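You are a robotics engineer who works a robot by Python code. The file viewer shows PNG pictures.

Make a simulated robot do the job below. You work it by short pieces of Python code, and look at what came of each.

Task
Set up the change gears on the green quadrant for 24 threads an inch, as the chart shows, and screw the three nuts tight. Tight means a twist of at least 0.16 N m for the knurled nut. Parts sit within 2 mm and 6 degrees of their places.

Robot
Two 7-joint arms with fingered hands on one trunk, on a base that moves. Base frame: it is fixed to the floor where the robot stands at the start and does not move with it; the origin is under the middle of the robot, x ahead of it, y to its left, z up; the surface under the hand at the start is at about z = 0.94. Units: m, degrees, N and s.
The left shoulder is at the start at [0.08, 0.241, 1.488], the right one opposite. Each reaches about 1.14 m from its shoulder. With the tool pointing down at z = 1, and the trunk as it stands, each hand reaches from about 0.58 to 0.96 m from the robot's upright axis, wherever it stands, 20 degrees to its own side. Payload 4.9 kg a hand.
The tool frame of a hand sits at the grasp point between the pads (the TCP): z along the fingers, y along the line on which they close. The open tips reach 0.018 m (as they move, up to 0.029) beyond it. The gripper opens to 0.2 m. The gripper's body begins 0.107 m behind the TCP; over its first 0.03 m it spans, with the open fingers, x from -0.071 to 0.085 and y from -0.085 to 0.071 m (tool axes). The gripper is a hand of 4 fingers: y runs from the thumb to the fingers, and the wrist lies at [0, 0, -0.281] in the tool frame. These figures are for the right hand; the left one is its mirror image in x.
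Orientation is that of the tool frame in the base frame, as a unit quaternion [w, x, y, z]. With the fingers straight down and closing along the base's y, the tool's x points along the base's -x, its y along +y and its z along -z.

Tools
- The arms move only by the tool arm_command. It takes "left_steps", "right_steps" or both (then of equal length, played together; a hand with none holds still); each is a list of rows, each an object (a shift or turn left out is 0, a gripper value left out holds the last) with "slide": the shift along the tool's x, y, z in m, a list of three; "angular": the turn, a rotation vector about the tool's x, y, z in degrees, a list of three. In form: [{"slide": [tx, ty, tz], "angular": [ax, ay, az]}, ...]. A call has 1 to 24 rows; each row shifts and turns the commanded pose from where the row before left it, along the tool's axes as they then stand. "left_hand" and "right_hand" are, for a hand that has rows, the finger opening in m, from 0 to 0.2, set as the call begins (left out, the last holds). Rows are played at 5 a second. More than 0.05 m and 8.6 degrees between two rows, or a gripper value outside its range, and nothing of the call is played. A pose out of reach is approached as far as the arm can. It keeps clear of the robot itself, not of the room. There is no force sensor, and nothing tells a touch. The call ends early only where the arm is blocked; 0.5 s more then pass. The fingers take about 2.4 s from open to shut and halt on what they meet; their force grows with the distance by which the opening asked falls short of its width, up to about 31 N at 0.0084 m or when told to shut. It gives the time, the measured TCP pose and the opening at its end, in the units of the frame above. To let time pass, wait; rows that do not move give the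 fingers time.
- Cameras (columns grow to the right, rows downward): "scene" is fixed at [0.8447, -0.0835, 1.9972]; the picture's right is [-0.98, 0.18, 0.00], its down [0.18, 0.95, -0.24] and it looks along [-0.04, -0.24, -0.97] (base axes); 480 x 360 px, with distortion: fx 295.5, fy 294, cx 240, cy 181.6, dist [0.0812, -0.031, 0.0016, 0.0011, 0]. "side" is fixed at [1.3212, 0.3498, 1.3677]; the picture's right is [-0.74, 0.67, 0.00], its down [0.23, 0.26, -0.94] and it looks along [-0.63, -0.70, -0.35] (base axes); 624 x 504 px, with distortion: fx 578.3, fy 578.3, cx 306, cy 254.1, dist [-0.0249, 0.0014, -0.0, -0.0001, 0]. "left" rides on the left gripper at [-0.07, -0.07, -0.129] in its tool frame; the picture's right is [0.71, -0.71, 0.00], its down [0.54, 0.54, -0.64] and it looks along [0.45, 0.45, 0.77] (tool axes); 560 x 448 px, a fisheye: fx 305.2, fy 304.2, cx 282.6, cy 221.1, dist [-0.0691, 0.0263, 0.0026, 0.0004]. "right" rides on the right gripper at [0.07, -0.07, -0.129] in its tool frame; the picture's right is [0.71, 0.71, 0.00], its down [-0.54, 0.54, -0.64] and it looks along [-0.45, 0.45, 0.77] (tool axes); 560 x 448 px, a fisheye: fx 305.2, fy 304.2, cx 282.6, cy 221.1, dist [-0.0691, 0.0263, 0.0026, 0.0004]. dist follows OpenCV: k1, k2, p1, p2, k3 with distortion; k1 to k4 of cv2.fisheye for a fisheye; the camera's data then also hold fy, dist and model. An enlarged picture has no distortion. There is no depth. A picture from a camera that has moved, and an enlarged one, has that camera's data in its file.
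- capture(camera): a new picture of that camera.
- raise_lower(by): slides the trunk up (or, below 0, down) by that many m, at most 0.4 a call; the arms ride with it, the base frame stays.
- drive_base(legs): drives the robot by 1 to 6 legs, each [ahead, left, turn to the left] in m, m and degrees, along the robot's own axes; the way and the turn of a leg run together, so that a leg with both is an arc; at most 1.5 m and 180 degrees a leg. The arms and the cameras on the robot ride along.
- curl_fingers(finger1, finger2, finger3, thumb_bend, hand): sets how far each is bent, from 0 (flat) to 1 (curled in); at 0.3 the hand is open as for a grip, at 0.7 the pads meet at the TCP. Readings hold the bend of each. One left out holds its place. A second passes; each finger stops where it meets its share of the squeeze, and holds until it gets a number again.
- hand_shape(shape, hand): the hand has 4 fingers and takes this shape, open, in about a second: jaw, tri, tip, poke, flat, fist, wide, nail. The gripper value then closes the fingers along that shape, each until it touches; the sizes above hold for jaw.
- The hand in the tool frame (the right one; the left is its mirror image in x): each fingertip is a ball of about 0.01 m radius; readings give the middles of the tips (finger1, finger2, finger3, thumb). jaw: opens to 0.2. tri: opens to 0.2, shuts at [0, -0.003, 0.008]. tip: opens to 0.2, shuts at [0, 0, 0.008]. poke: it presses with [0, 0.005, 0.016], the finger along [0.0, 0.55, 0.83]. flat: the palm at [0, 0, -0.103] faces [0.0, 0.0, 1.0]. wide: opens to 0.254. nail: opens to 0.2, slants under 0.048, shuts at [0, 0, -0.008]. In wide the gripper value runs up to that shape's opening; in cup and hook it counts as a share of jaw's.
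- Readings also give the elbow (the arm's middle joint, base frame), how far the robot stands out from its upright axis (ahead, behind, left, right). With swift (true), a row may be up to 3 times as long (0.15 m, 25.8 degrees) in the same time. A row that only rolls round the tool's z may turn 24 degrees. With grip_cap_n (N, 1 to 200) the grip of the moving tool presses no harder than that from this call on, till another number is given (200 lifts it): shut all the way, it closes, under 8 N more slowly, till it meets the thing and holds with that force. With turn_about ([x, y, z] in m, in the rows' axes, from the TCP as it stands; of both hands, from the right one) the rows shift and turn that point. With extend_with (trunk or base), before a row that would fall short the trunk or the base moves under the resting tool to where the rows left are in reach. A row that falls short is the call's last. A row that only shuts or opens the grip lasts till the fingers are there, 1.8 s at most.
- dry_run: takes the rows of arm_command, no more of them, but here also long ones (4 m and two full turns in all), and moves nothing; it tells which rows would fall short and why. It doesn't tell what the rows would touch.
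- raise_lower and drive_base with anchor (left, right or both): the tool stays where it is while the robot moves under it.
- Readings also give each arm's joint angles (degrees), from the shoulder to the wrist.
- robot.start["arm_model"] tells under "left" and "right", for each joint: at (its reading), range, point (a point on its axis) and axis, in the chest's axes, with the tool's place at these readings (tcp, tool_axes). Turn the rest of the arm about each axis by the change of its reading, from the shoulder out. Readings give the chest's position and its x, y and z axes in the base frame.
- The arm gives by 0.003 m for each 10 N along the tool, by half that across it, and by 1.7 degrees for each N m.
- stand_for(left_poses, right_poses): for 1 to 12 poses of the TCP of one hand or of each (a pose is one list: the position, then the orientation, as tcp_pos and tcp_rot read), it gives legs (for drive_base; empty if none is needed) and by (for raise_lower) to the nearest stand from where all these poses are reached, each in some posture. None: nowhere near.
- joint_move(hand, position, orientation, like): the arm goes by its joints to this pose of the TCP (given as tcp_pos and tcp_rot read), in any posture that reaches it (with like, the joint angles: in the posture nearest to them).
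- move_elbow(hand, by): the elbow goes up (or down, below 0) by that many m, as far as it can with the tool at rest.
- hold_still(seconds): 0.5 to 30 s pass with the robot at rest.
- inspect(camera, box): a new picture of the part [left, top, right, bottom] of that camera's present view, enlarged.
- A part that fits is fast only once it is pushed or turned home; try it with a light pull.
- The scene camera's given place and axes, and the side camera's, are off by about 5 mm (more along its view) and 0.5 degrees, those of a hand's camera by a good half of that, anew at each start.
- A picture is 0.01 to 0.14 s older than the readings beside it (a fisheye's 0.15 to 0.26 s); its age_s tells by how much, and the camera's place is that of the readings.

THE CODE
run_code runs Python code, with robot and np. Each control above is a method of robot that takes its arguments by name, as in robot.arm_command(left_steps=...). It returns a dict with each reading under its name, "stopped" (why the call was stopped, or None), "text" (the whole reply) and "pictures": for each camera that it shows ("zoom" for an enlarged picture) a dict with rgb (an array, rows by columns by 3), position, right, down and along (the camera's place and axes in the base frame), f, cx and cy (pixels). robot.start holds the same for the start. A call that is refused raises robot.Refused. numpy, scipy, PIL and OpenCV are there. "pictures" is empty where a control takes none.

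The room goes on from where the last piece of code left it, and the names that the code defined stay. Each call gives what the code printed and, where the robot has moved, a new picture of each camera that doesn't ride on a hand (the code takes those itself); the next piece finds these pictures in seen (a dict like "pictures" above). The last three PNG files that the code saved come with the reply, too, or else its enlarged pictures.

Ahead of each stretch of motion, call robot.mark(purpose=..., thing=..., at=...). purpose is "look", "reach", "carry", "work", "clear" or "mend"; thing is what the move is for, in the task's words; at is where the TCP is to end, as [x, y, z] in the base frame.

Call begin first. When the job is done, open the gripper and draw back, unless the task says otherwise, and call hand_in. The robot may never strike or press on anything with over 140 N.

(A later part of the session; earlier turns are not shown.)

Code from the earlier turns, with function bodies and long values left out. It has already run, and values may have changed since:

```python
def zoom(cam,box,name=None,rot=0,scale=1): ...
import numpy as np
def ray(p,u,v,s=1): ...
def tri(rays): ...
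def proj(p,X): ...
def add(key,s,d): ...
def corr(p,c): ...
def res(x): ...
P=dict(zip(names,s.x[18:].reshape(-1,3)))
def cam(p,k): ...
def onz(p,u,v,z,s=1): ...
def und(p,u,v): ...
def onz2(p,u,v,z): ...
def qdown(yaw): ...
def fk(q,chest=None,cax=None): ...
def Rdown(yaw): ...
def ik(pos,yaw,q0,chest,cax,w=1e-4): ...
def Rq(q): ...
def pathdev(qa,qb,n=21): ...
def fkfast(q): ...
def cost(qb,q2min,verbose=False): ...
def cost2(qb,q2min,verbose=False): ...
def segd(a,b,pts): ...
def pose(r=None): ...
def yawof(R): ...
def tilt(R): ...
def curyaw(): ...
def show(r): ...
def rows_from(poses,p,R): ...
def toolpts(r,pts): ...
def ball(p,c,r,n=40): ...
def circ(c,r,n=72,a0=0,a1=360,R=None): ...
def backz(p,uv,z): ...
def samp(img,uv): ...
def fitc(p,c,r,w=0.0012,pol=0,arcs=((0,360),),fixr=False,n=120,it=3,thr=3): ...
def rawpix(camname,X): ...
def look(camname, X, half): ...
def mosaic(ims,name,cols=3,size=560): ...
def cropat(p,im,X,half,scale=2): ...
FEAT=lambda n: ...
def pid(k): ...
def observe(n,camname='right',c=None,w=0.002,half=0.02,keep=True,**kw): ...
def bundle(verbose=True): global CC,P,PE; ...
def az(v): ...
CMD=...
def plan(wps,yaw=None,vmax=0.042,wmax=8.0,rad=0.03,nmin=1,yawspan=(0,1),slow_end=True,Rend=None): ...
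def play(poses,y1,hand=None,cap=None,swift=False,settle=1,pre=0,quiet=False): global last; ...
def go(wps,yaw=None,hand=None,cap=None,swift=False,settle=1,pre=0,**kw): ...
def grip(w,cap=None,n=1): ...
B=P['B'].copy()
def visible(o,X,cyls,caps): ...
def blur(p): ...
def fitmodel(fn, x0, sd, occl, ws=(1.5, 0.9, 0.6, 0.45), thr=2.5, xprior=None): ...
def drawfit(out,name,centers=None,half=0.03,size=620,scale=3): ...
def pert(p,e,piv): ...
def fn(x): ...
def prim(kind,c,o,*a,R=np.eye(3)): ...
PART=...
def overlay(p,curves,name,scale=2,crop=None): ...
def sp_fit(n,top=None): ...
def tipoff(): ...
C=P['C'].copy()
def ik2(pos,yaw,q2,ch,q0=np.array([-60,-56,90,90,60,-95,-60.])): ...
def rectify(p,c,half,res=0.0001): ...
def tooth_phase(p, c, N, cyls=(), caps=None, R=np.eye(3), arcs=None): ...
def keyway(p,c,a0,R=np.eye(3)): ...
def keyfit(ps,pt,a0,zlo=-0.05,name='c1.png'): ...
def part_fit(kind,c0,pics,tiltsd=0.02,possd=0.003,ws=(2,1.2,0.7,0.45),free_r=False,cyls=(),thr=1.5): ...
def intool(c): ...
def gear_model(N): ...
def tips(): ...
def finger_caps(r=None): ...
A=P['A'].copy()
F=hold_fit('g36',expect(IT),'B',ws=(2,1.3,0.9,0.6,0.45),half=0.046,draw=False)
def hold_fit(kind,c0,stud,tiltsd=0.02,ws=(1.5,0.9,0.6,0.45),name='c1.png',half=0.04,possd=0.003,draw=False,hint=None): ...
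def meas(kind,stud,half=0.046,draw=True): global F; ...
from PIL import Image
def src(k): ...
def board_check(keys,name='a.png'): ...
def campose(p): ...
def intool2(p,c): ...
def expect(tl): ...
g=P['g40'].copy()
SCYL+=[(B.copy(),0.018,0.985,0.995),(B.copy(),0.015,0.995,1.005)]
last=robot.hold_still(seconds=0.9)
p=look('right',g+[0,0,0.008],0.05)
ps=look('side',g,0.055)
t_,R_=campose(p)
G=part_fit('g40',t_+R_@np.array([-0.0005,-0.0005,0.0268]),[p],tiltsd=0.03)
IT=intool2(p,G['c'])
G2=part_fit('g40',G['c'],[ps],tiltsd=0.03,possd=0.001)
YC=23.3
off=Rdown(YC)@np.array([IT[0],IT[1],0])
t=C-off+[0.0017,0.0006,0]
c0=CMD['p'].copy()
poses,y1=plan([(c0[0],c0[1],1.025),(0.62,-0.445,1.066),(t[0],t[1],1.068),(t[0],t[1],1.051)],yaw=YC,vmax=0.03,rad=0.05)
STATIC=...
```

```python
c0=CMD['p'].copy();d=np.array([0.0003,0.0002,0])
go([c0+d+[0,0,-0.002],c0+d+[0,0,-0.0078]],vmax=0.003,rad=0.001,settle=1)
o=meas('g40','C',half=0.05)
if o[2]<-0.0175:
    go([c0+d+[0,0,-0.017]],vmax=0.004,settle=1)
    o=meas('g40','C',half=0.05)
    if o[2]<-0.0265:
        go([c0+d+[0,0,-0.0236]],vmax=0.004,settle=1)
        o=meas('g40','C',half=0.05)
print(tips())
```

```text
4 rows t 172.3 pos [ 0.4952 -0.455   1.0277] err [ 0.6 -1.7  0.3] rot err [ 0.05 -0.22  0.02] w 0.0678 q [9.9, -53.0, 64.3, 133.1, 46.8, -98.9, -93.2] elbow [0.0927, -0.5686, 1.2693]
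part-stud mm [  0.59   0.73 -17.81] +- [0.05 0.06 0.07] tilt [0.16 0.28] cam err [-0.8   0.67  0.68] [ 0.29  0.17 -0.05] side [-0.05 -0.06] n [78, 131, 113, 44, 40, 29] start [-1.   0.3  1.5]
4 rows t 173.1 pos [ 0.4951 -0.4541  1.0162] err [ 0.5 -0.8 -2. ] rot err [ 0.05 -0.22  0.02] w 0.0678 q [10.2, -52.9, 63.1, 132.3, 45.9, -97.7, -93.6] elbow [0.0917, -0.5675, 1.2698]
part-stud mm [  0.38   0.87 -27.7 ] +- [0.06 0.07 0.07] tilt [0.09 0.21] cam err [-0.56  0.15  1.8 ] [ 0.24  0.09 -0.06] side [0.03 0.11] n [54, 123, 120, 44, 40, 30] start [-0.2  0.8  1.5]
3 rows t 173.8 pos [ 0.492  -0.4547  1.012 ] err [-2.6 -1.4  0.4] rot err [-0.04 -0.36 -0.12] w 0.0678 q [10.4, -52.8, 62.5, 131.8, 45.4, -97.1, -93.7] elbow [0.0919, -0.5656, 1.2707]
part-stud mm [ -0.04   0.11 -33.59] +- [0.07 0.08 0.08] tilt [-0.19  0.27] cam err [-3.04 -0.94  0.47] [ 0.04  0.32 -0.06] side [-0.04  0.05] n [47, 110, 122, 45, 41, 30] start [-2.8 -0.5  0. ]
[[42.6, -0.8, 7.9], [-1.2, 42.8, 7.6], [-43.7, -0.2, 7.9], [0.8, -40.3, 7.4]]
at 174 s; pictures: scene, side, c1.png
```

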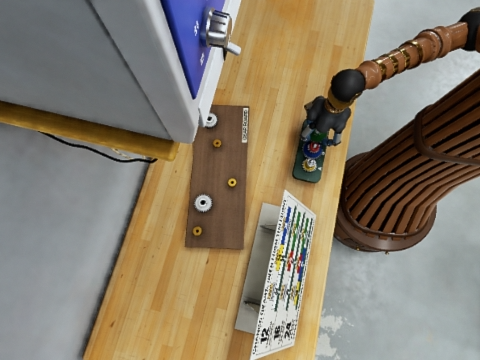

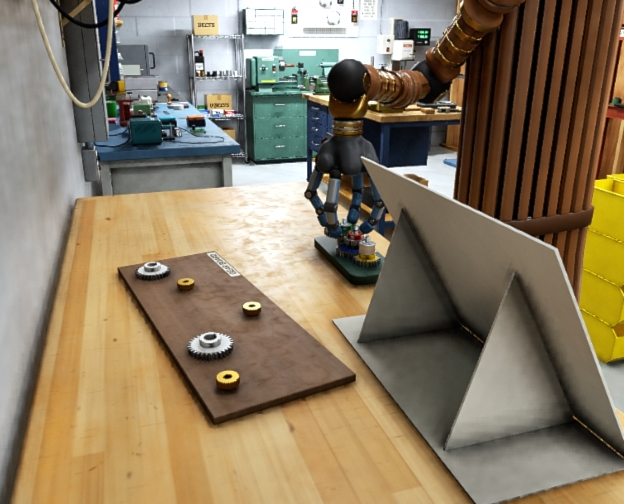

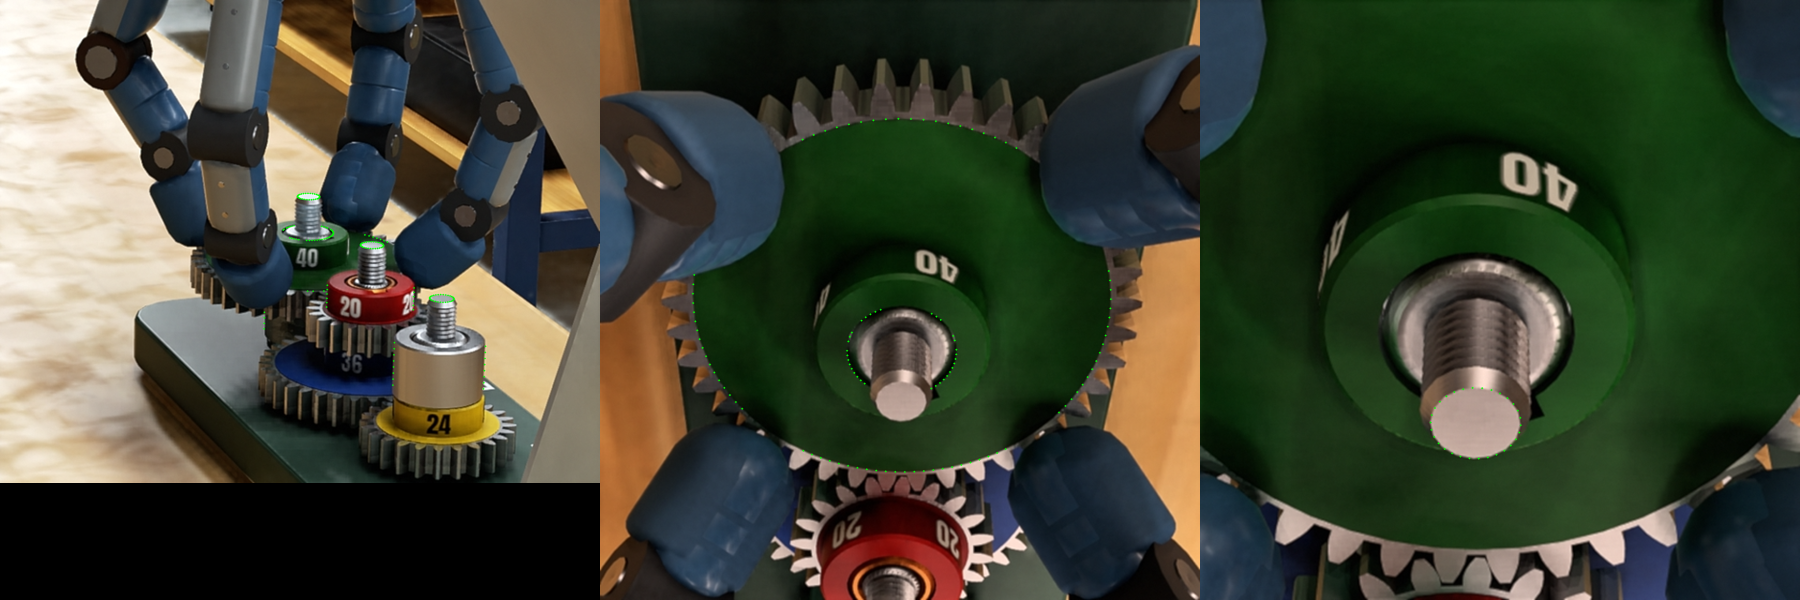

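```python
n=P['n3'].copy()
ps=look('side',n-[0,0,0.007],0.02);pt=look('scene',n-[0,0,0.007],0.02)
def fn(x):
    c=n+x[:3];it=[]
    for q in (ps,):
        o=q['position']
        L=[prim('c',c,o,x[3],0,'all',60),prim('s',c,o,x[4],-0.009,-0.002,8),prim('c',c,o,x[4],x[5],'near'),prim('c',c,o,x[6],x[7],'near',20),prim('c',c,o,x[4],-0.0007,'far')]
        it+=[(q,*l) for l in L]
    it.append((pt,*prim('c',c,pt['position'],x[3],0,'all',60)))
    return it
x,e,out=fitmodel(fn,[0,0,0,0.0056,0.015,-0.0102,0.012,-0.014],[0.001]*3+[0.001,0.0005,0.001,0.002,0.001],lambda p,X,x:np.ones(len(X),bool),ws=(1.2,0.8,0.5),thr=1.0)
print((x*1000).round(2),(e*1000).round(2))
a=cropat(ps,overlay(ps,[],None,4),n-[0,0,0.007],0.02,4);b_=cropat(ps,overlay(ps,[X[ok] for p,X,ok,m in out[:5] if ok.any()],None,4),n-[0,0,0.007],0.02,4)
mosaic([np.clip(a*1.6,0,255).astype(np.uint8),b_],'c1.png',2,800)
ps=look('side',A-[0,0,0.008],0.01);Image.fromarray(cropat(ps,overlay(ps,[],None,6),A-[0,0,0.008],0.02,6)).save('c2.png')
pt=look('scene',A+[0.04,0.09,0.1],0.16);overlay(pt,[circ(A+[0,0,0.14],0.135,120),(circ(A+[0,0,0.14],0.002,8),(255,0,0))],'c3.png',2.5);
```

```text
[  0.21  -0.18  -0.13   5.89  14.94  -9.24  12.74 -13.01] [0.1  0.15 0.12 0.04 0.05 0.1  0.21 0.22]
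at 174 s; pictures: c1.png, c2.png, c3.png
```

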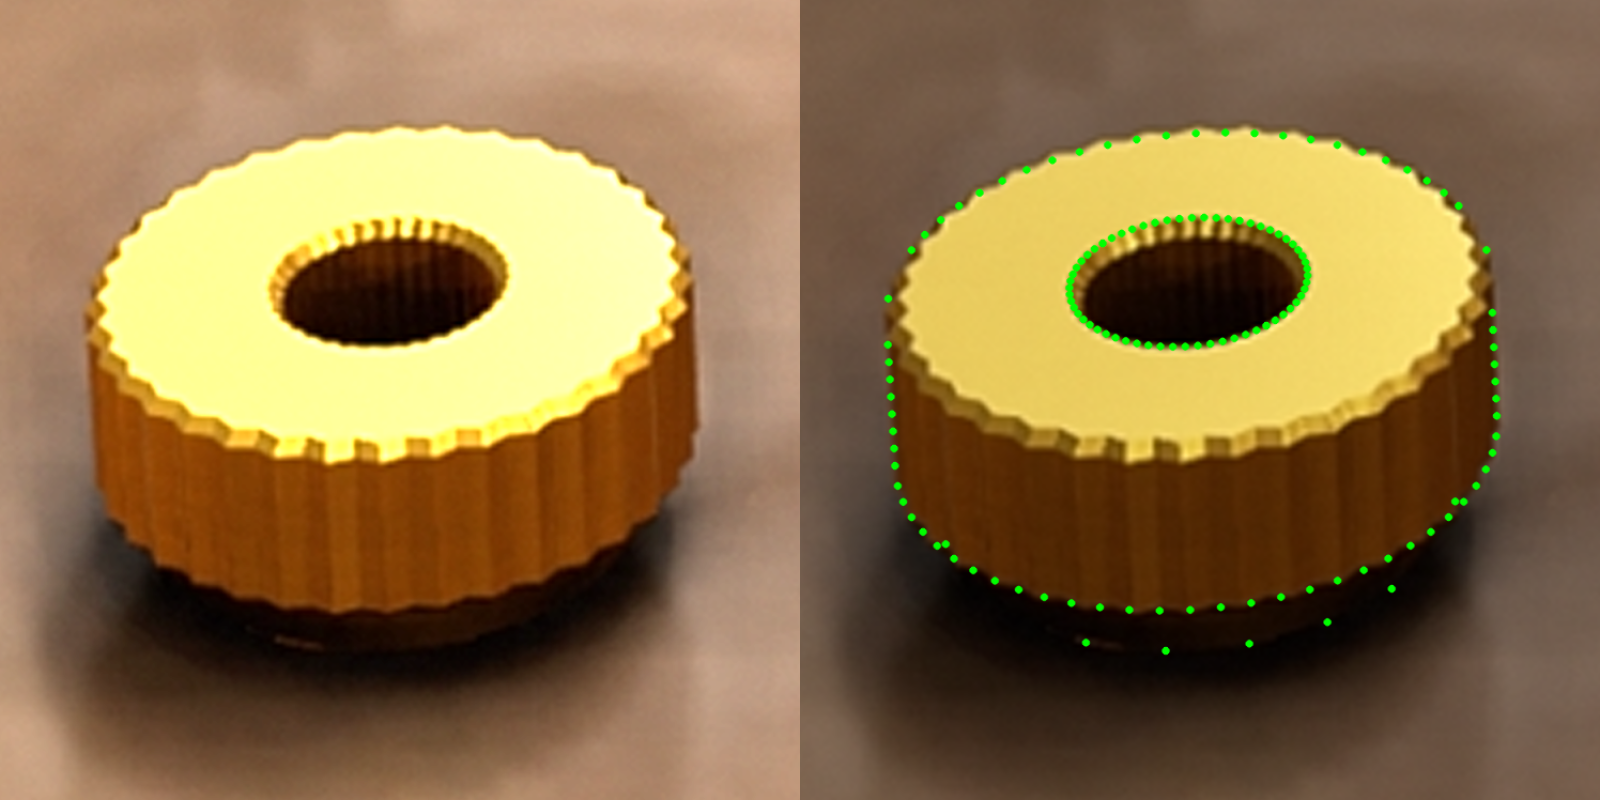

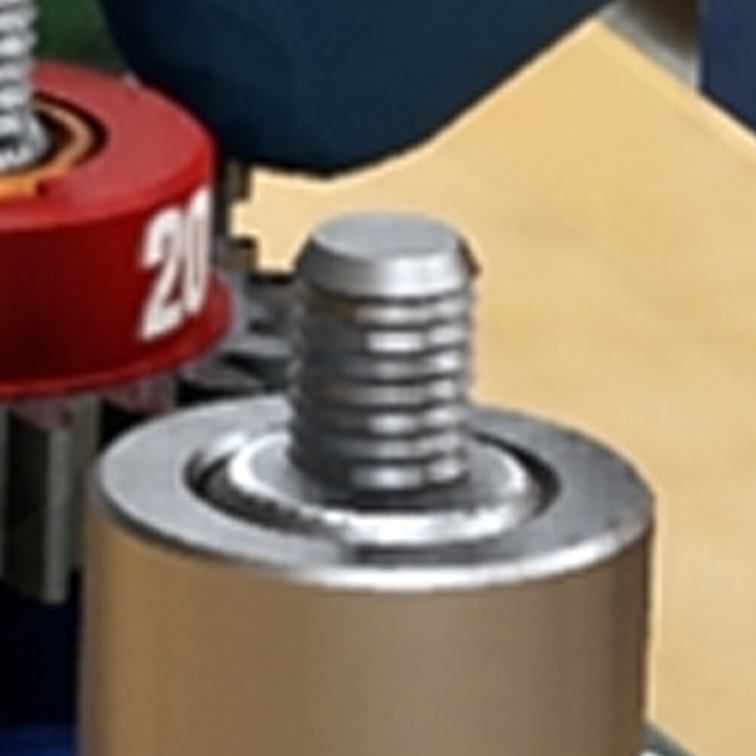

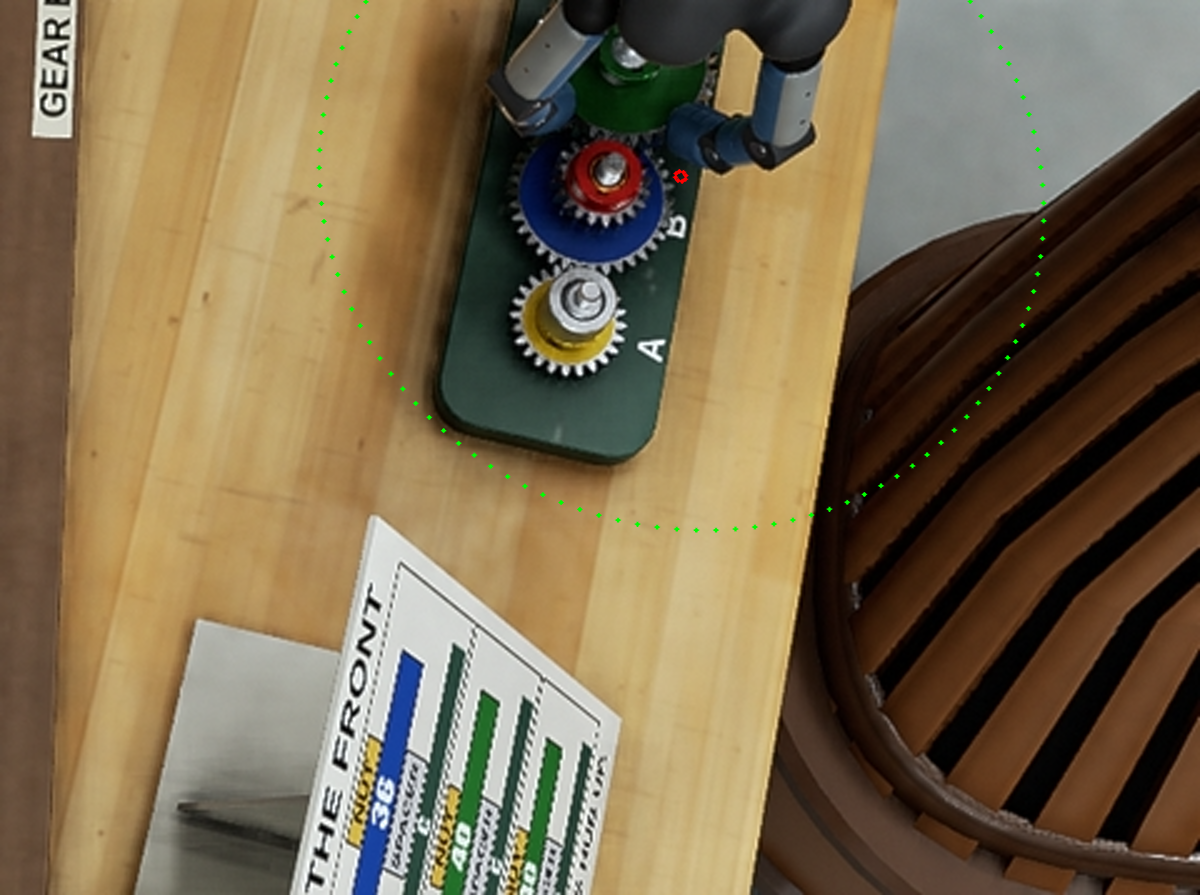

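```python
PART['nut']=dict(pr=[('c',0.0059,0.014,'all',60),('c',0.0149,0.0133,'far',50),('s',0.0149,0.0052,0.012,6),('c',0.0149,0.0047,'near',50),('c',0.0120,0.0004,'near',30)],cy=[(0.012,0,0.004),(0.0148,0.0047,0.0133)],h=0.014,rb=0.0052)
c0=CMD['p'].copy();g=P['n1'].copy()
robot.mark(purpose='clear',thing='40 gear',at=[c0[0],c0[1],1.055])
grip(0.088)
poses,y1=plan([c0+[0,0,0.046],(g[0]+0.002,g[1]+0.001,1.05),(g[0]+0.002,g[1]+0.001,0.996)],yaw=58,rad=0.04,yawspan=(0.15,0.9))
k_=next(i for i,(pp,RR) in enumerate(poses) if pp[2]>1.04)+1
play(poses[:k_],YC,settle=0,quiet=True)
robot.mark(purpose='reach',thing='nut for C',at=[g[0],g[1],0.972])
play(poses[k_:],y1,hand=0.044,settle=2)
p=look('right',g,0.03)
G=part_fit('nut',g-[0,0,0.014],[p],tiltsd=0.002);print(intool2(p,G['c']+[0,0,0.014])*1000,tips())
drawfit(G['out'],'c1.png',size=700)
ps=look('side',B-[0,0,0.03],0.06);overlay(ps,[],'c2.png')
pt=look('scene',B-[0,0,0.03],0.085);overlay(pt,[],'c3.png',2.5);
```

```text
1 rows t 175.1 pos [ 0.4932 -0.4541  1.0109] err [-1.4 -0.8 -0.7] rot err [-0.18 -0.27 -0.12] w 0.0889 q [10.3, -52.8, 62.4, 131.7, 45.2, -97.0, -93.7] elbow [0.0926, -0.5656, 1.2679]
tips [[53.9, 1.1, 8.4], [0.3, 54.0, 9.2], [-53.8, -0.7, 7.3], [-0.4, -54.2, 8.0]]
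14 rows t 179.4 pos [ 0.8514 -0.4926  0.9933] err [-3.3 -2.3 -2.7] rot err [-0.2  -0.11  0.05] w 0.0449 q [-46.9, -55.7, 98.1, 76.9, 54.7, -88.9, -134.7] elbow [0.438, -0.556, 1.3068]
nut c [ 0.8532 -0.4907  0.9509] d [ 0.5   0.63 -1.  ] +- [0.1  0.3  0.51] tilt [ 0.01 -0.  ] dr 0.0 n [51]
[ 0.452   1.3598 29.0196] [[30.9, 0.8, 8.4], [0.8, 31.7, 8.7], [-31.5, 0.0, 7.6], [-0.8, -32.0, 7.7]]
at 179 s; pictures: scene, side, c1.png, c2.png, c3.png
```

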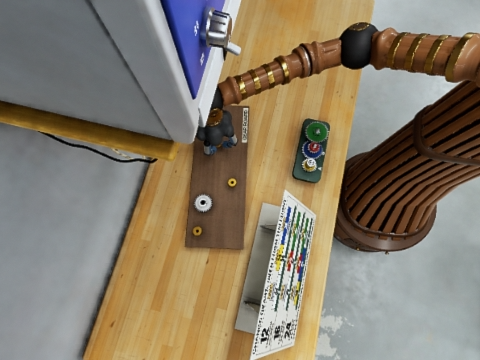

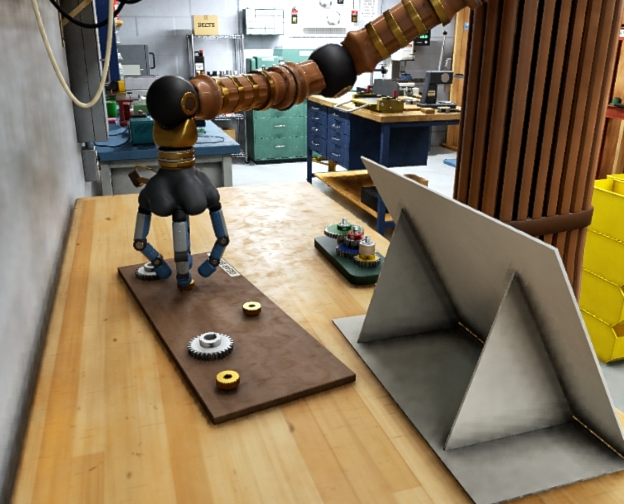

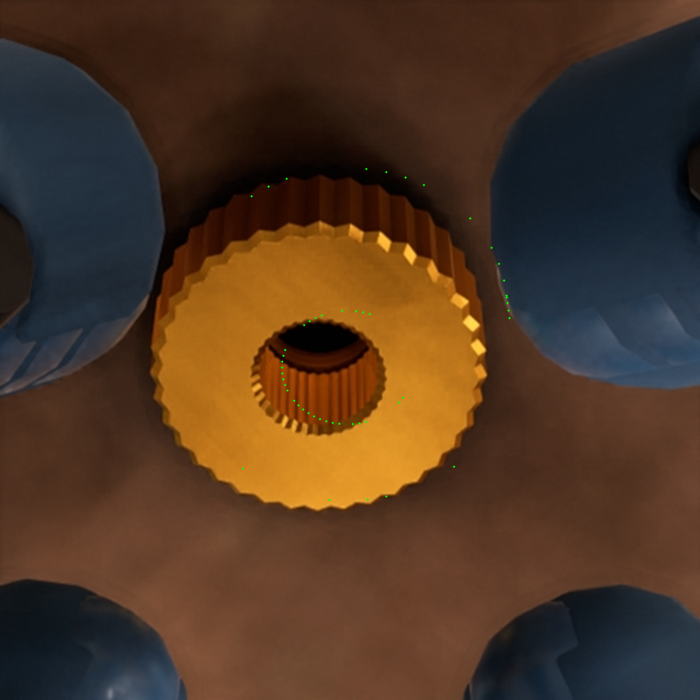

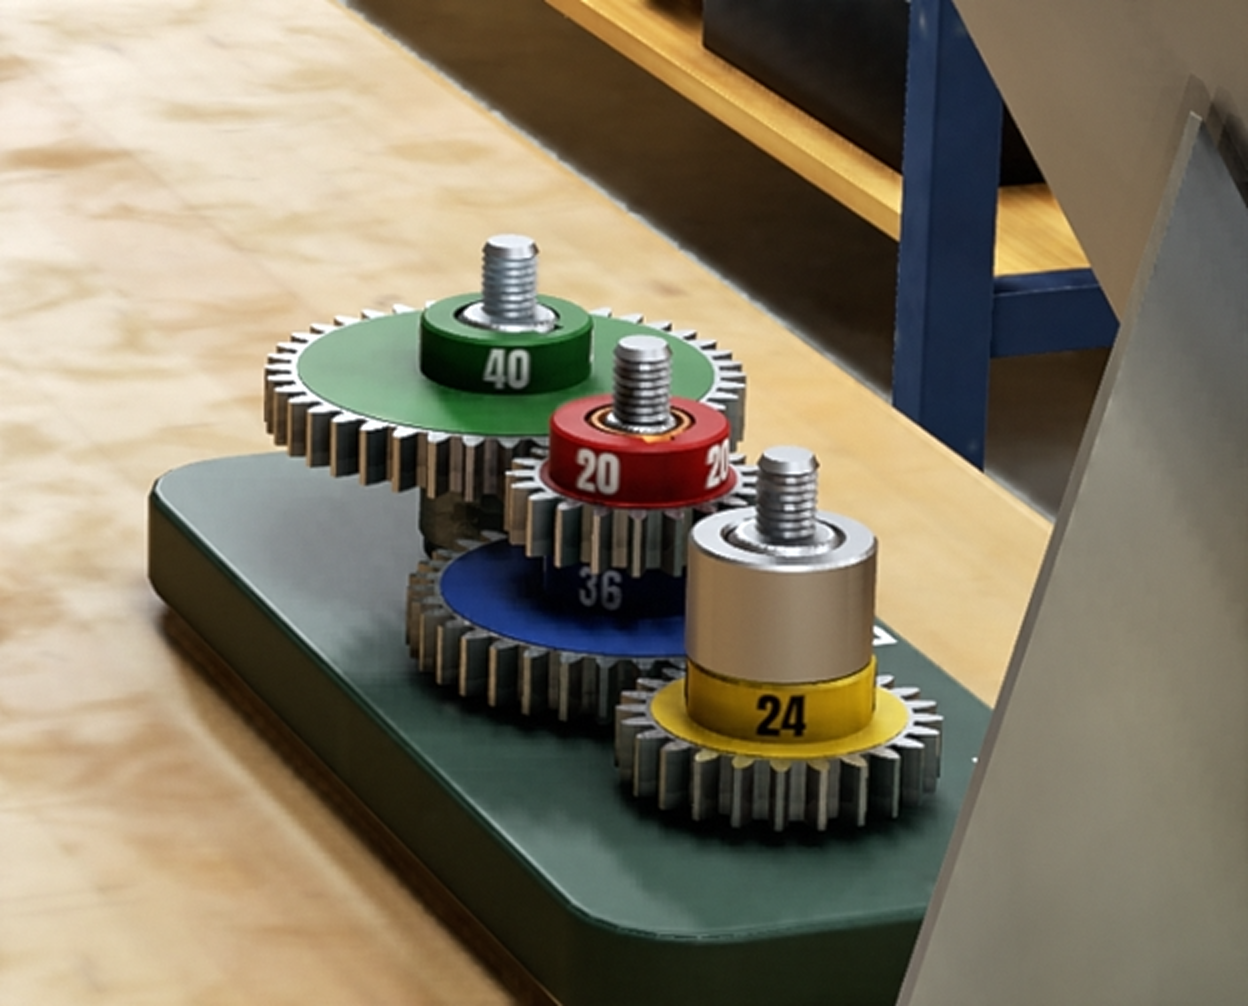

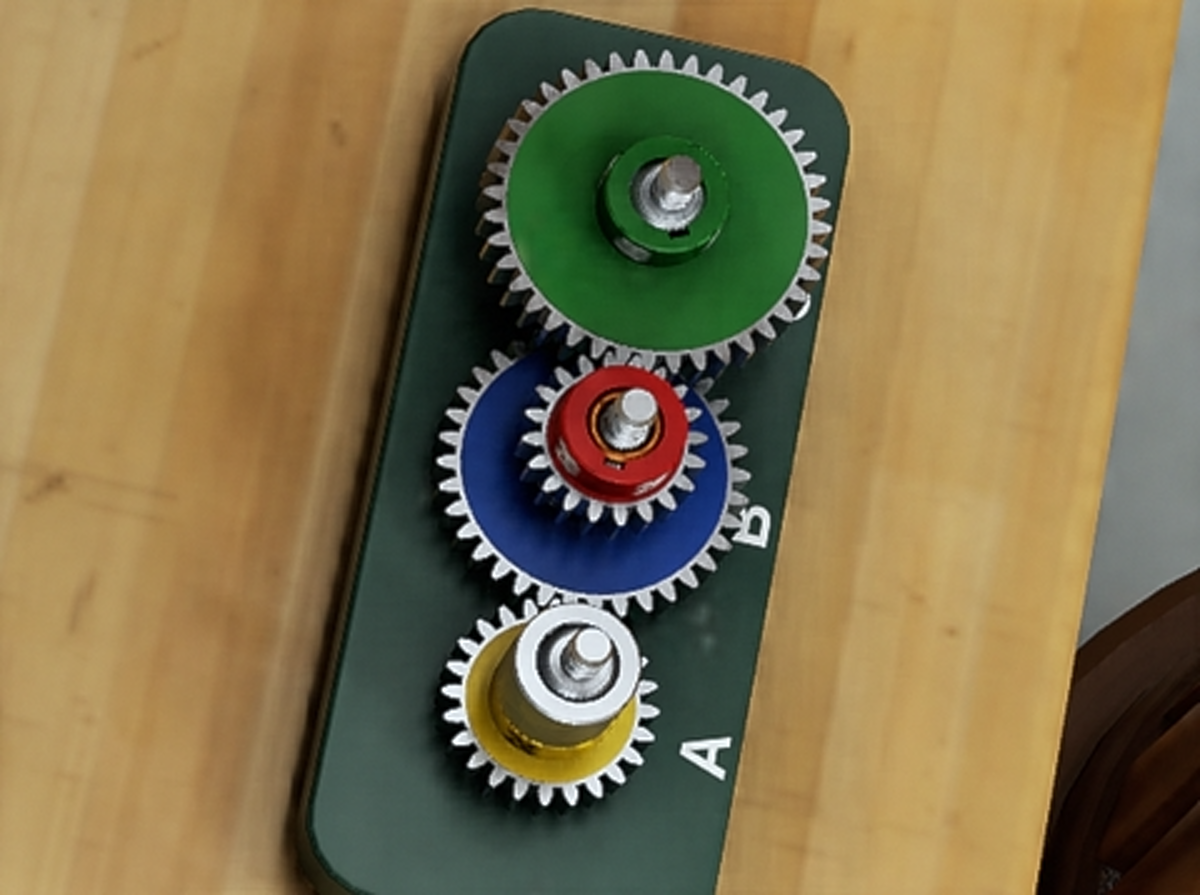

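```python
def escore(p,X,T):
    uv=proj(p,X);tt=proj(p,X+T*1e-4)-uv;nn=np.stack([-tt[:,1],tt[:,0]],1);nn/=np.linalg.norm(nn,axis=1)[:,None]+1e-12
    H,W=p['rgb'].shape[:2];ok=(uv[:,0]>3)&(uv[:,0]<W-4)&(uv[:,1]>3)&(uv[:,1]<H-4)
    return (np.sqrt(np.linalg.norm(samp(blur(p),uv+nn*2.5)-samp(blur(p),uv-nn*2.5),axis=1))*ok).sum()
def coarse(kind,c0,p,span=0.005,zs=(0,)):
    M=PART[kind];L=[prim(k[0],c0,p['position'],*k[1:]) for k in M['pr']];X=np.vstack([l[0] for l in L]);T=np.vstack([l[1] for l in L])
    v=visible(p['position'],X,[(c0,r,c0[2]+a,c0[2]+b_) for r,a,b_ in M['cy']],finger_caps());X,T=X[v],T[v]
    gr=np.arange(-span,span+1e-6,0.0004)
    b=max((escore(p,X+[a,b_,dz],T),a,b_,dz) for a in gr for b_ in gr for dz in zs);return c0+np.array(b[1:])
c1=coarse('nut',g-[0,0,0.014],p,zs=(-0.002,0,0.002))
G=part_fit('nut',c1,[p],tiltsd=0.002,ws=(1.0,0.7,0.5));print(intool2(p,G['c']+[0,0,0.014])*1000,campose(p)[0],CMD['p'])
drawfit(G['out'],'c1.png',size=900)
```

```text
nut c [ 0.8555 -0.4896  0.9517] d [-0.17  0.29 -0.24] +- [0.06 0.19 0.33] tilt [-0.01  0.01] dr 0.0 n [105]
[-1.6841 -0.0512 28.2631] [ 0.8545 -0.4909  0.9939] [ 0.8547 -0.4903  0.996 ]
at 179 s; pictures: c1.png
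```

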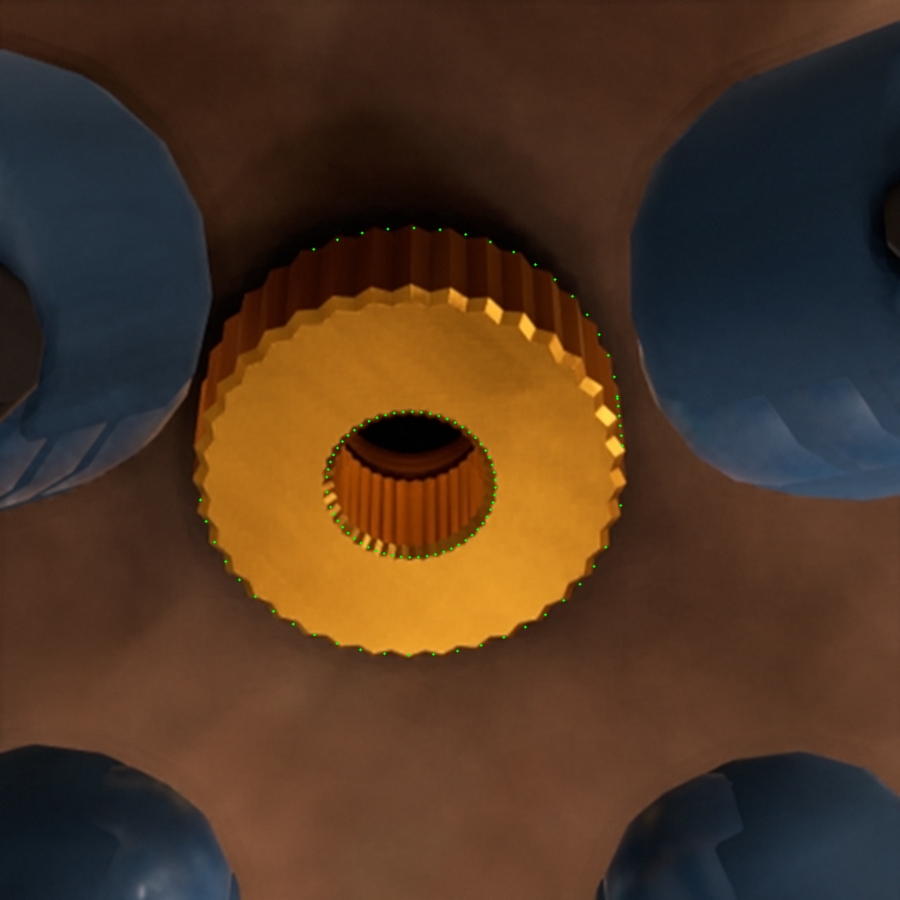

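```python
IT0=np.array([-0.0002,-0.0008,0])
it=intool2(p,G['c']+[0,0,0.014]);d=CMD['R']@(it-IT0-[0,0,0.0050]);print(d)
go([CMD['p']+d],vmax=0.009,settle=1)
p=look('right',g,0.03)
G=part_fit('nut',coarse('nut',G['c'],p,0.003,zs=(-0.0015,0,0.0015)),[p],tiltsd=0.002,ws=(1.0,0.7,0.5));it=intool2(p,G['c']+[0,0,0.014]);print(it*1000,tips())
if np.linalg.norm((it-IT0)[:2])<0.002 and it[2]<0.0062:
    grip(0.0,cap=12)
    last=robot.hold_still(seconds=0.5);print((pose()[0]-CMD['p'])*1000,last['right_width'],tips())
    p=look('right',g,0.03)
    G=part_fit('nut',coarse('nut',G['c'],p,0.003,zs=(-0.0015,0,0.0015,0.003)),[p],tiltsd=0.02,ws=(1.0,0.7,0.5));print(intool2(p,G['c']+[0,0,0.014])*1000,tipoff()*1000)
drawfit(G['out'],'c1.png',size=700)
ps=look('side',g,0.04);overlay(ps,[],'c2.png',1.5);
```

```text
[ 0.0002  0.0017 -0.0233]
4 rows t 180.4 pos [ 0.8524 -0.4883  0.9702] err [-2.4  0.4 -2.5] rot err [-0.2  -0.11  0.05] w 0.0451 q [-47.8, -54.3, 98.1, 74.6, 53.5, -87.2, -135.6] elbow [0.4403, -0.5462, 1.2981]
nut c [ 0.8522 -0.4893  0.9514] d [-0.23  0.15 -0.25] +- [0.05 0.17 0.26] tilt [-0.02  0.  ] dr 0.0 n [115]
[ 0.8355 -0.6827  5.525 ] [[30.9, 0.8, 8.4], [0.8, 31.7, 8.7], [-31.3, 0.2, 8.0], [-0.5, -30.8, 8.9]]
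1 rows t 181.1 pos [ 0.8529 -0.4886  0.9703] err [-1.9  0.1 -2.4] rot err [-0.2  -0.11  0.05] w 0.0322 q [-47.8, -54.3, 98.1, 74.5, 53.5, -87.1, -135.7] elbow [0.4426, -0.5455, 1.2966]
tips [[25.7, -0.1, 7.6], [-0.4, 26.6, 8.4], [-26.0, 0.2, 8.1], [0.2, -25.4, 7.8]]
[-0.8041 -0.3285 -1.2369] 0.0275 [[24.6, -0.2, 7.7], [-1.2, 22.9, 7.9], [-22.7, 0.8, 7.7], [0.1, -23.0, 8.1]]
nut c [ 0.8533 -0.4905  0.9539] d [ 0.48 -1.83  2.45] +- [0.11 0.3  0.42] tilt [-1.17 -0.37] dr 0.0 n [74]
[ 1.5435 -1.7189  3.3972] [ 0.95 -0.05  0.  ]
at 182 s; pictures: scene, side, c1.png, c2.png
```

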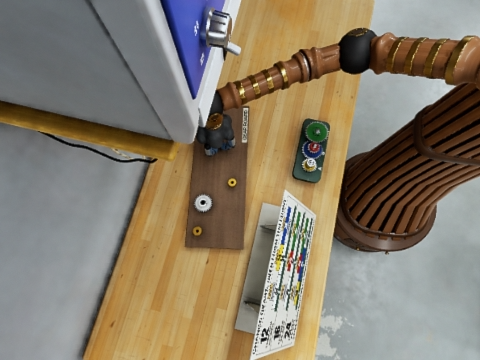

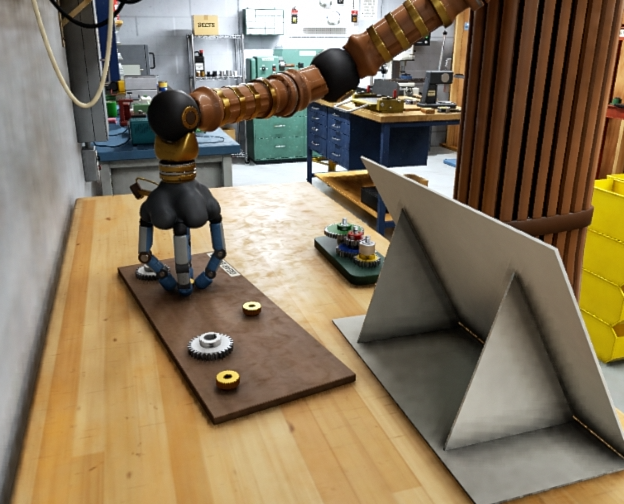

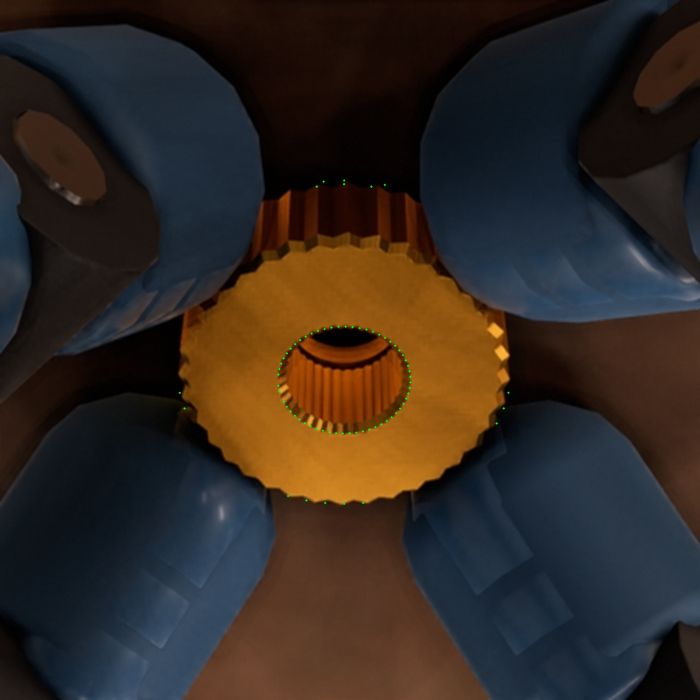

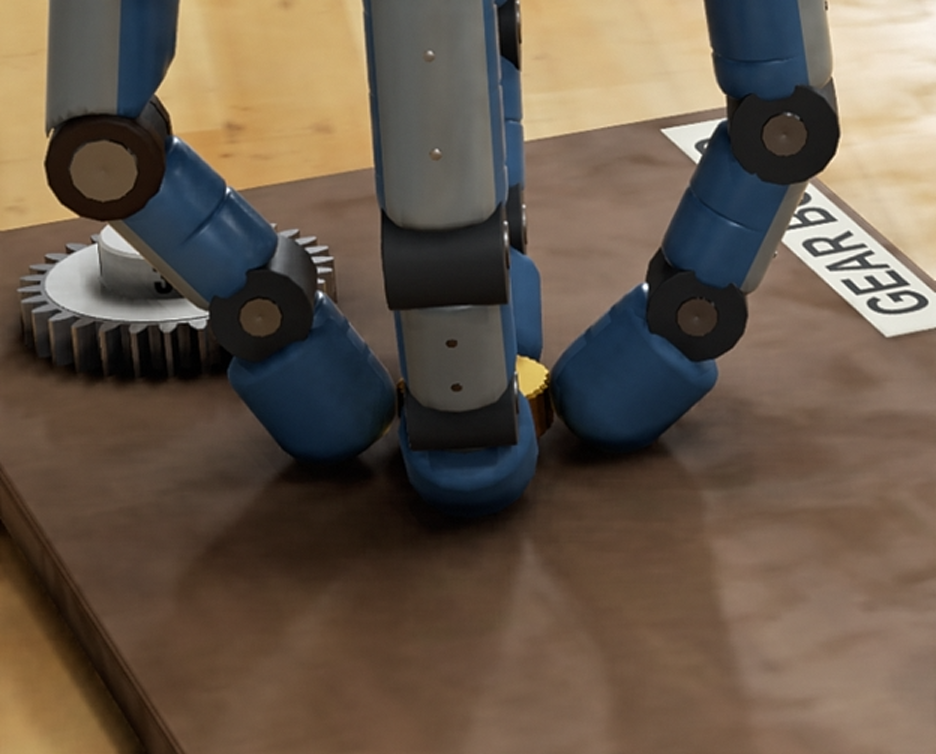

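```python
IT=np.array([0.0006,-0.0008,0.0190])
SCYL+=[(C.copy(),0.037,0.985,0.995),(C.copy(),0.015,0.995,1.005)]
STATIC=[(c,k) for c,k in STATIC if not(np.allclose(c,C) and k[0]=='s')]+[(C.copy(),('s',0.0049,-0.012,-0.003,8)),(A.copy(),('s',0.0049,-0.012,-0.003,8)),(B.copy(),('s',0.0049,-0.012,-0.003,8))]
Y0=92.0
robot.mark(purpose='carry',thing='nut for C',at=[C[0],C[1],1.032])
off=Rdown(Y0)@np.array([IT[0],IT[1],0]);t=C-off+[0.0012,0.0003,0];c0=CMD['p'].copy()
go([(c0[0],c0[1],1.03),(0.62,-0.465,1.06),(t[0],t[1],1.062),(t[0],t[1],1.043)],yaw=Y0,vmax=0.038,rad=0.04,yawspan=(0.1,0.85),settle=3);print(tips())
o=meas('nut','C',half=0.03)
```

```text
18 rows t 185.4 pos [ 0.4928 -0.4562  1.0425] err [-1.  -2.4 -0.5] rot err [ 0.   -0.16  0.27] w 0.0269 q [6.2, -59.2, 64.6, 134.4, 51.1, -95.2, -157.1] elbow [0.1016, -0.6056, 1.3122]
[[23.1, -0.1, 7.9], [0.8, 21.5, 7.3], [-21.1, -0.1, 6.2], [0.0, -21.3, 8.5]]
part-stud mm [-0.75 -2.58  5.45] +- [0.24 0.22 0.11] tilt [0.44 0.49] cam err [-0.18 -0.59 -1.37] [-0.07 -0.01 -0.05] side [-0.17 -0.08] n [43, 65, 154, 0, 18, 0] start [ 0.8 -3.   1.5]
at 185 s; pictures: scene, side, c1.png
```

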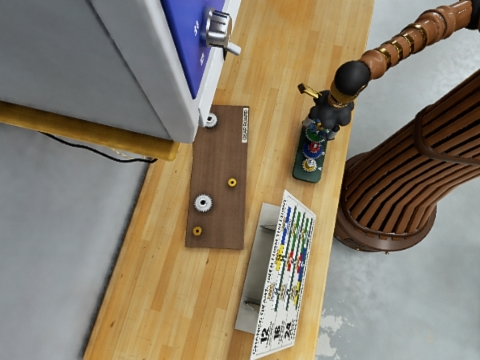

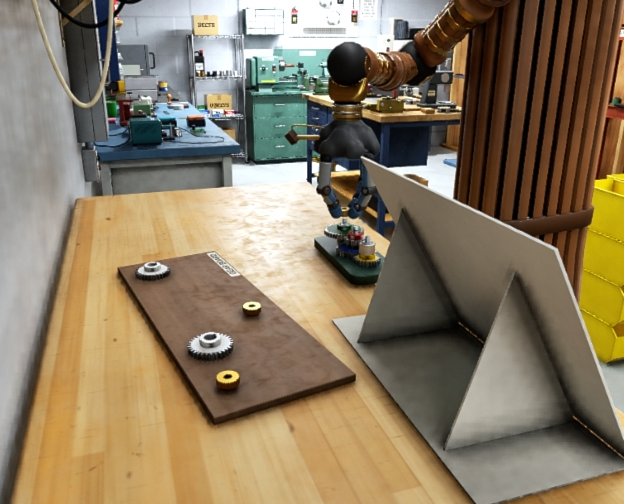

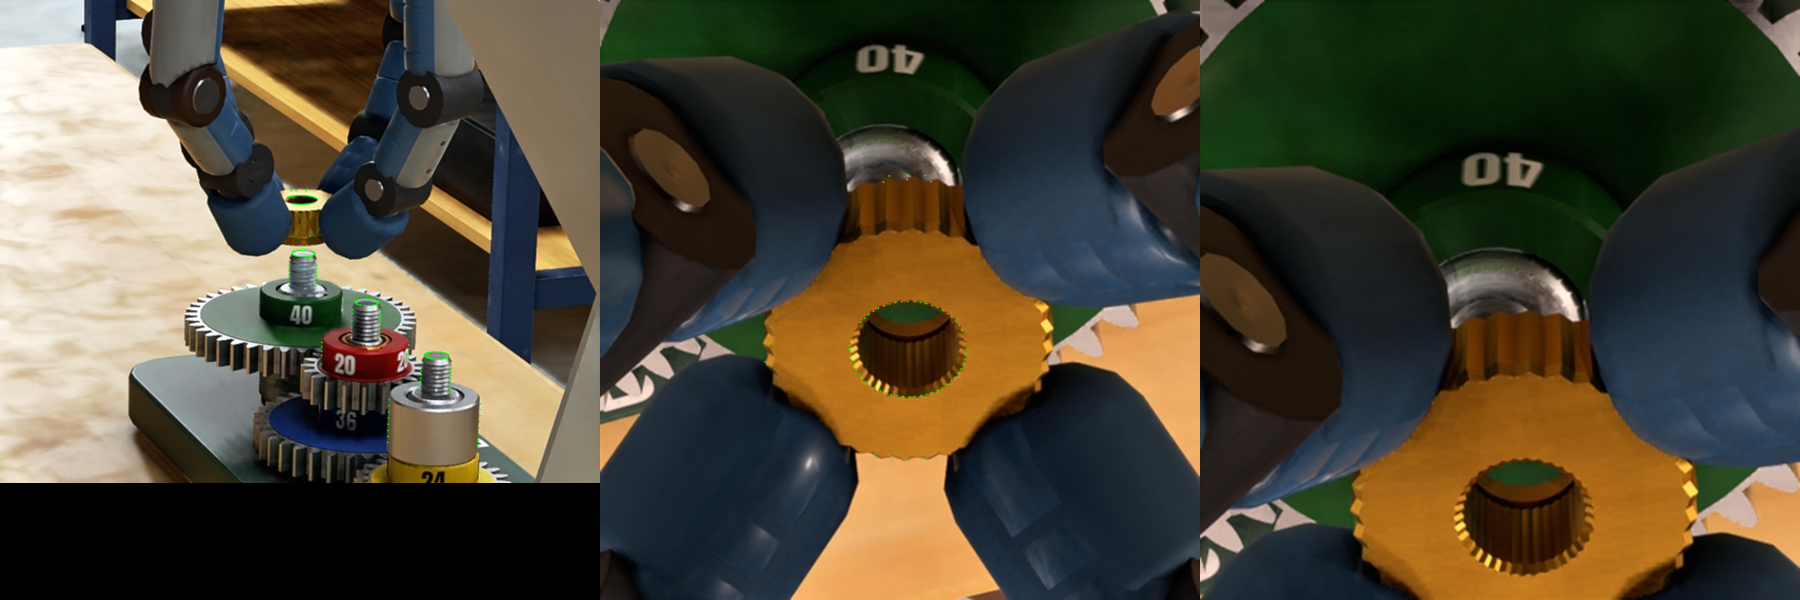

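```python
STATIC+=[(C.copy(),('c',0.00925,-0.0137,'all',50)),(C.copy(),('c',0.03665,-0.0237,'all',90)),
         (B.copy(),('c',0.00925,-0.0137,'all',40)),(B.copy(),('c',0.03265,-0.0437,'all',80)),(B.copy(),('c',0.01665,-0.0237,'all',40)),
         (A.copy(),('c',0.010,-0.0137,'all',40)),(A.copy(),('c',0.02065,-0.0437,'all',60))]
SCYL=[(c,(0.0325 if abs(r-0.0335)<1e-6 else 0.0205 if abs(r-0.0215)<1e-6 else 0.0365 if abs(r-0.037)<1e-6 else 0.0165 if abs(r-0.018)<1e-6 else r),a,b_) for c,r,a,b_ in SCYL]
s_=src('code77').split('def meas')[0].replace("look('right',P[n]-[0,0,0.015],0.028)","look('right',P[n]-[0,0,0.015],0.042)");exec(s_)
o=meas('nut','C',half=0.03);print(intool2(F['hp'],F['c']-F['cam'][:3])*1000)
```

```text
part-stud mm [-2.34 -1.64  2.84] +- [0.16 0.15 0.11] tilt [0.99 2.25] cam err [ 0.07 -1.04 -0.98] [-0.03 -0.1   0.14] side [-0.07 -0.16] n [25, 57, 365, 0, 25, 31] start [ 0.  -1.  -1.5]
[ 0.3351  0.595  20.2457]
at 185 s; pictures: c1.png
```

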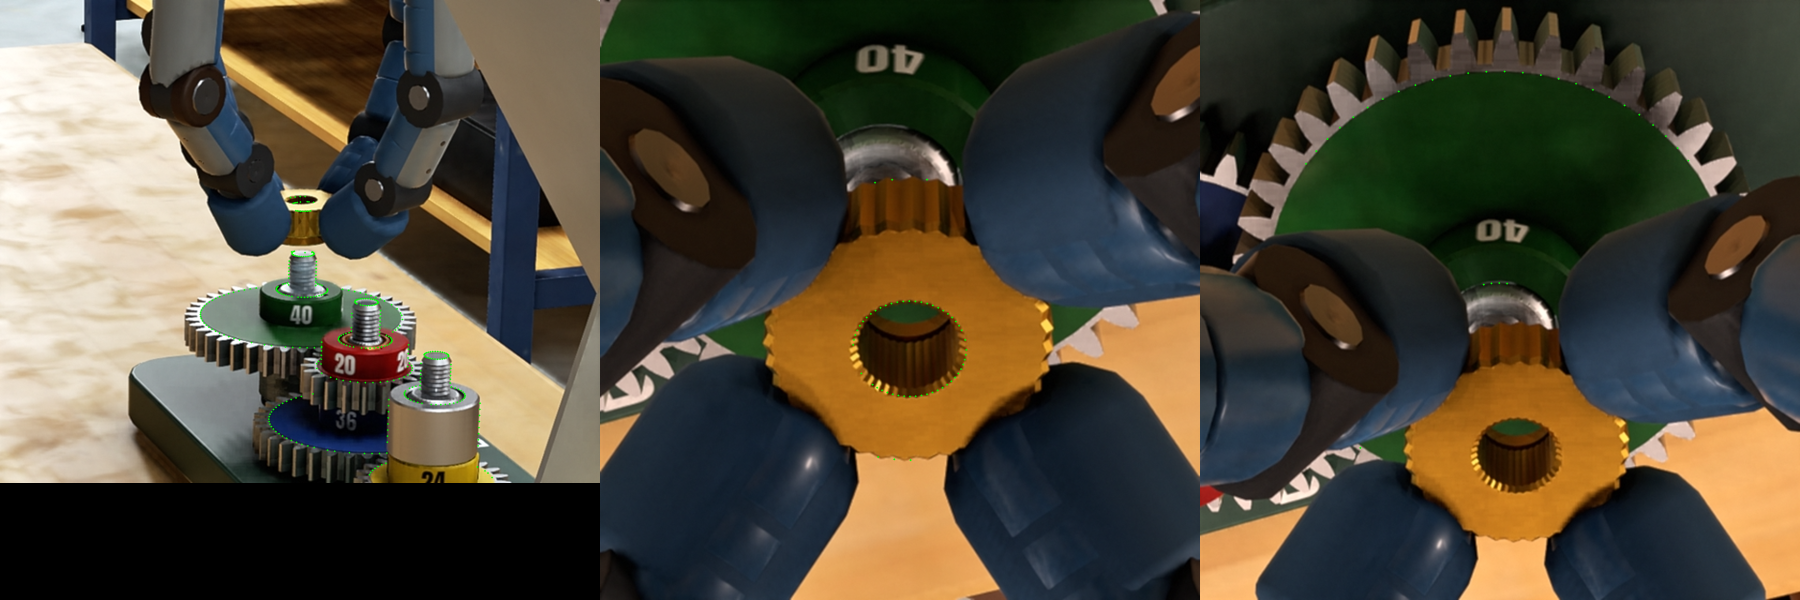

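```python
F=hold_fit('nut',C+np.array([-0.00075,-0.0026,0.00545]),'C',half=0.03,tiltsd=0.01);print(intool2(F['hp'],F['c']-F['cam'][:3])*1000)
drawfit([F['out'][0],F['out'][2],F['out'][1],F['out'][5]],'c1.png',C+[0,0,0.005],0.028,600,4)
```

```text
part-stud mm [-0.88 -2.7   5.32] +- [0.14 0.14 0.08] tilt [0.6  0.62] cam err [ 0.04 -0.99 -0.96] [-0.11 -0.15  0.14] side [-0.07 -0.16] n [43, 67, 372, 0, 26, 31] start [ 0.  -1.  -1.5]
[ 1.5084 -0.8549 17.794 ]
at 185 s; pictures: c1.png
```

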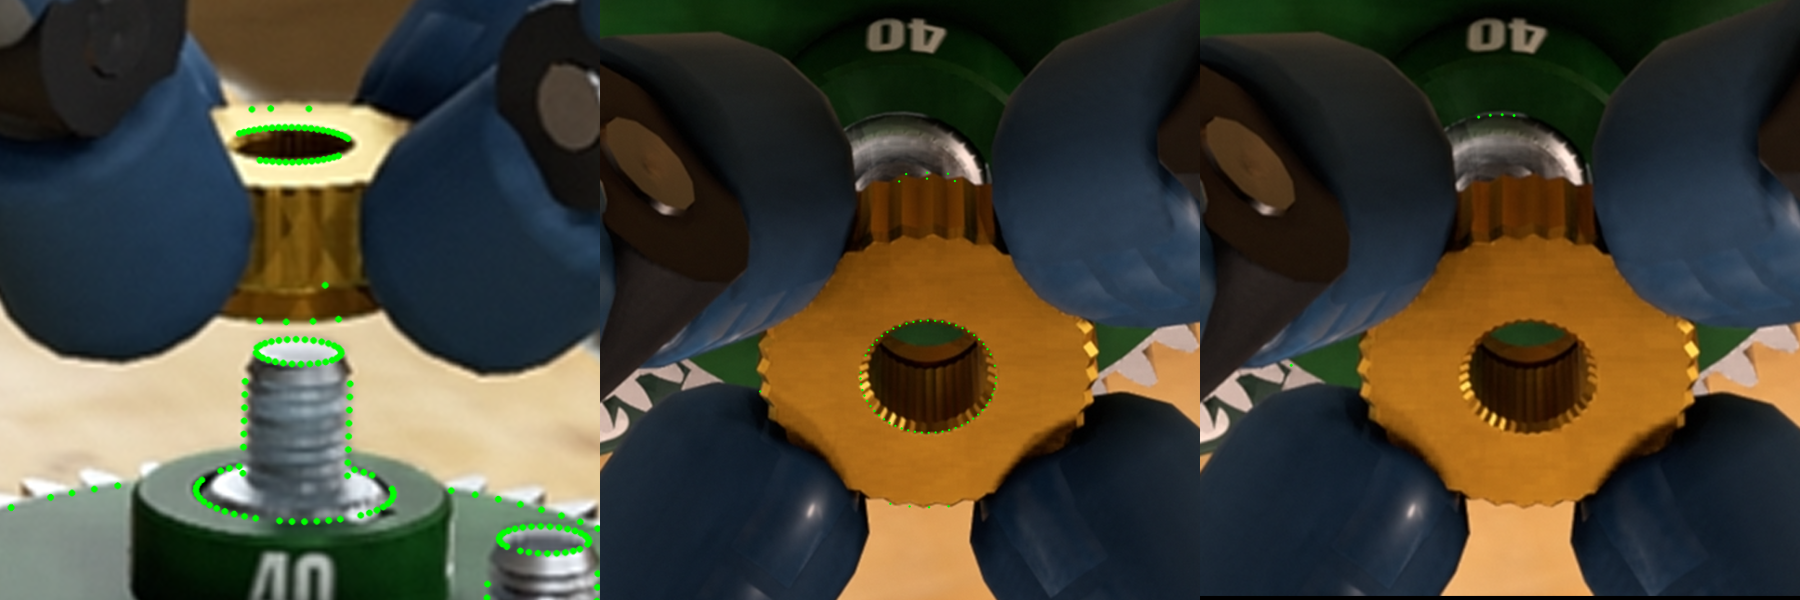

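```python
IT=intool2(F['hp'],F['c']-F['cam'][:3])
def nmeas(stud,c0=None,half=0.028):
    global F
    F=hold_fit('nut',expect(IT) if c0 is None else c0,stud,half=0.03,tiltsd=0.01);k='ABC'.index(stud)
    print('in tool',(intool2(F['hp'],F['c']-F['cam'][:3])*1000).round(2))
    drawfit([F['out'][0],F['out'][2],F['out'][1],F['out'][3+k]],'c1.png',P[stud]+[0,0,0.002],half,600,4)
    return F['c']-P[stud]
c_=F['c'].copy();d=np.array([0.0008,0.0022,-0.004])
go([CMD['p']+d],nmin=3,settle=2)
o=nmeas('C',c_+d)
```

```text
5 rows t 186.7 pos [ 0.4925 -0.453   1.0371] err [-2.1 -1.4 -1.9] rot err [-0.08 -0.08  0.27] w 0.0271 q [6.3, -58.6, 64.2, 134.3, 50.5, -95.5, -157.1] elbow [0.103, -0.6011, 1.3041]
part-stud mm [-0.53 -0.03  0.5 ] +- [0.12 0.11 0.08] tilt [0.38 0.63] cam err [-0.85 -0.18 -0.85] [-0.01  0.13  0.07] side [-0.07 -0.18] n [50, 70, 344, 0, 32, 31] start [-0.7 -0.5  0. ]
in tool [ 1.51 -0.87 17.75]
at 187 s; pictures: scene, side, c1.png
```

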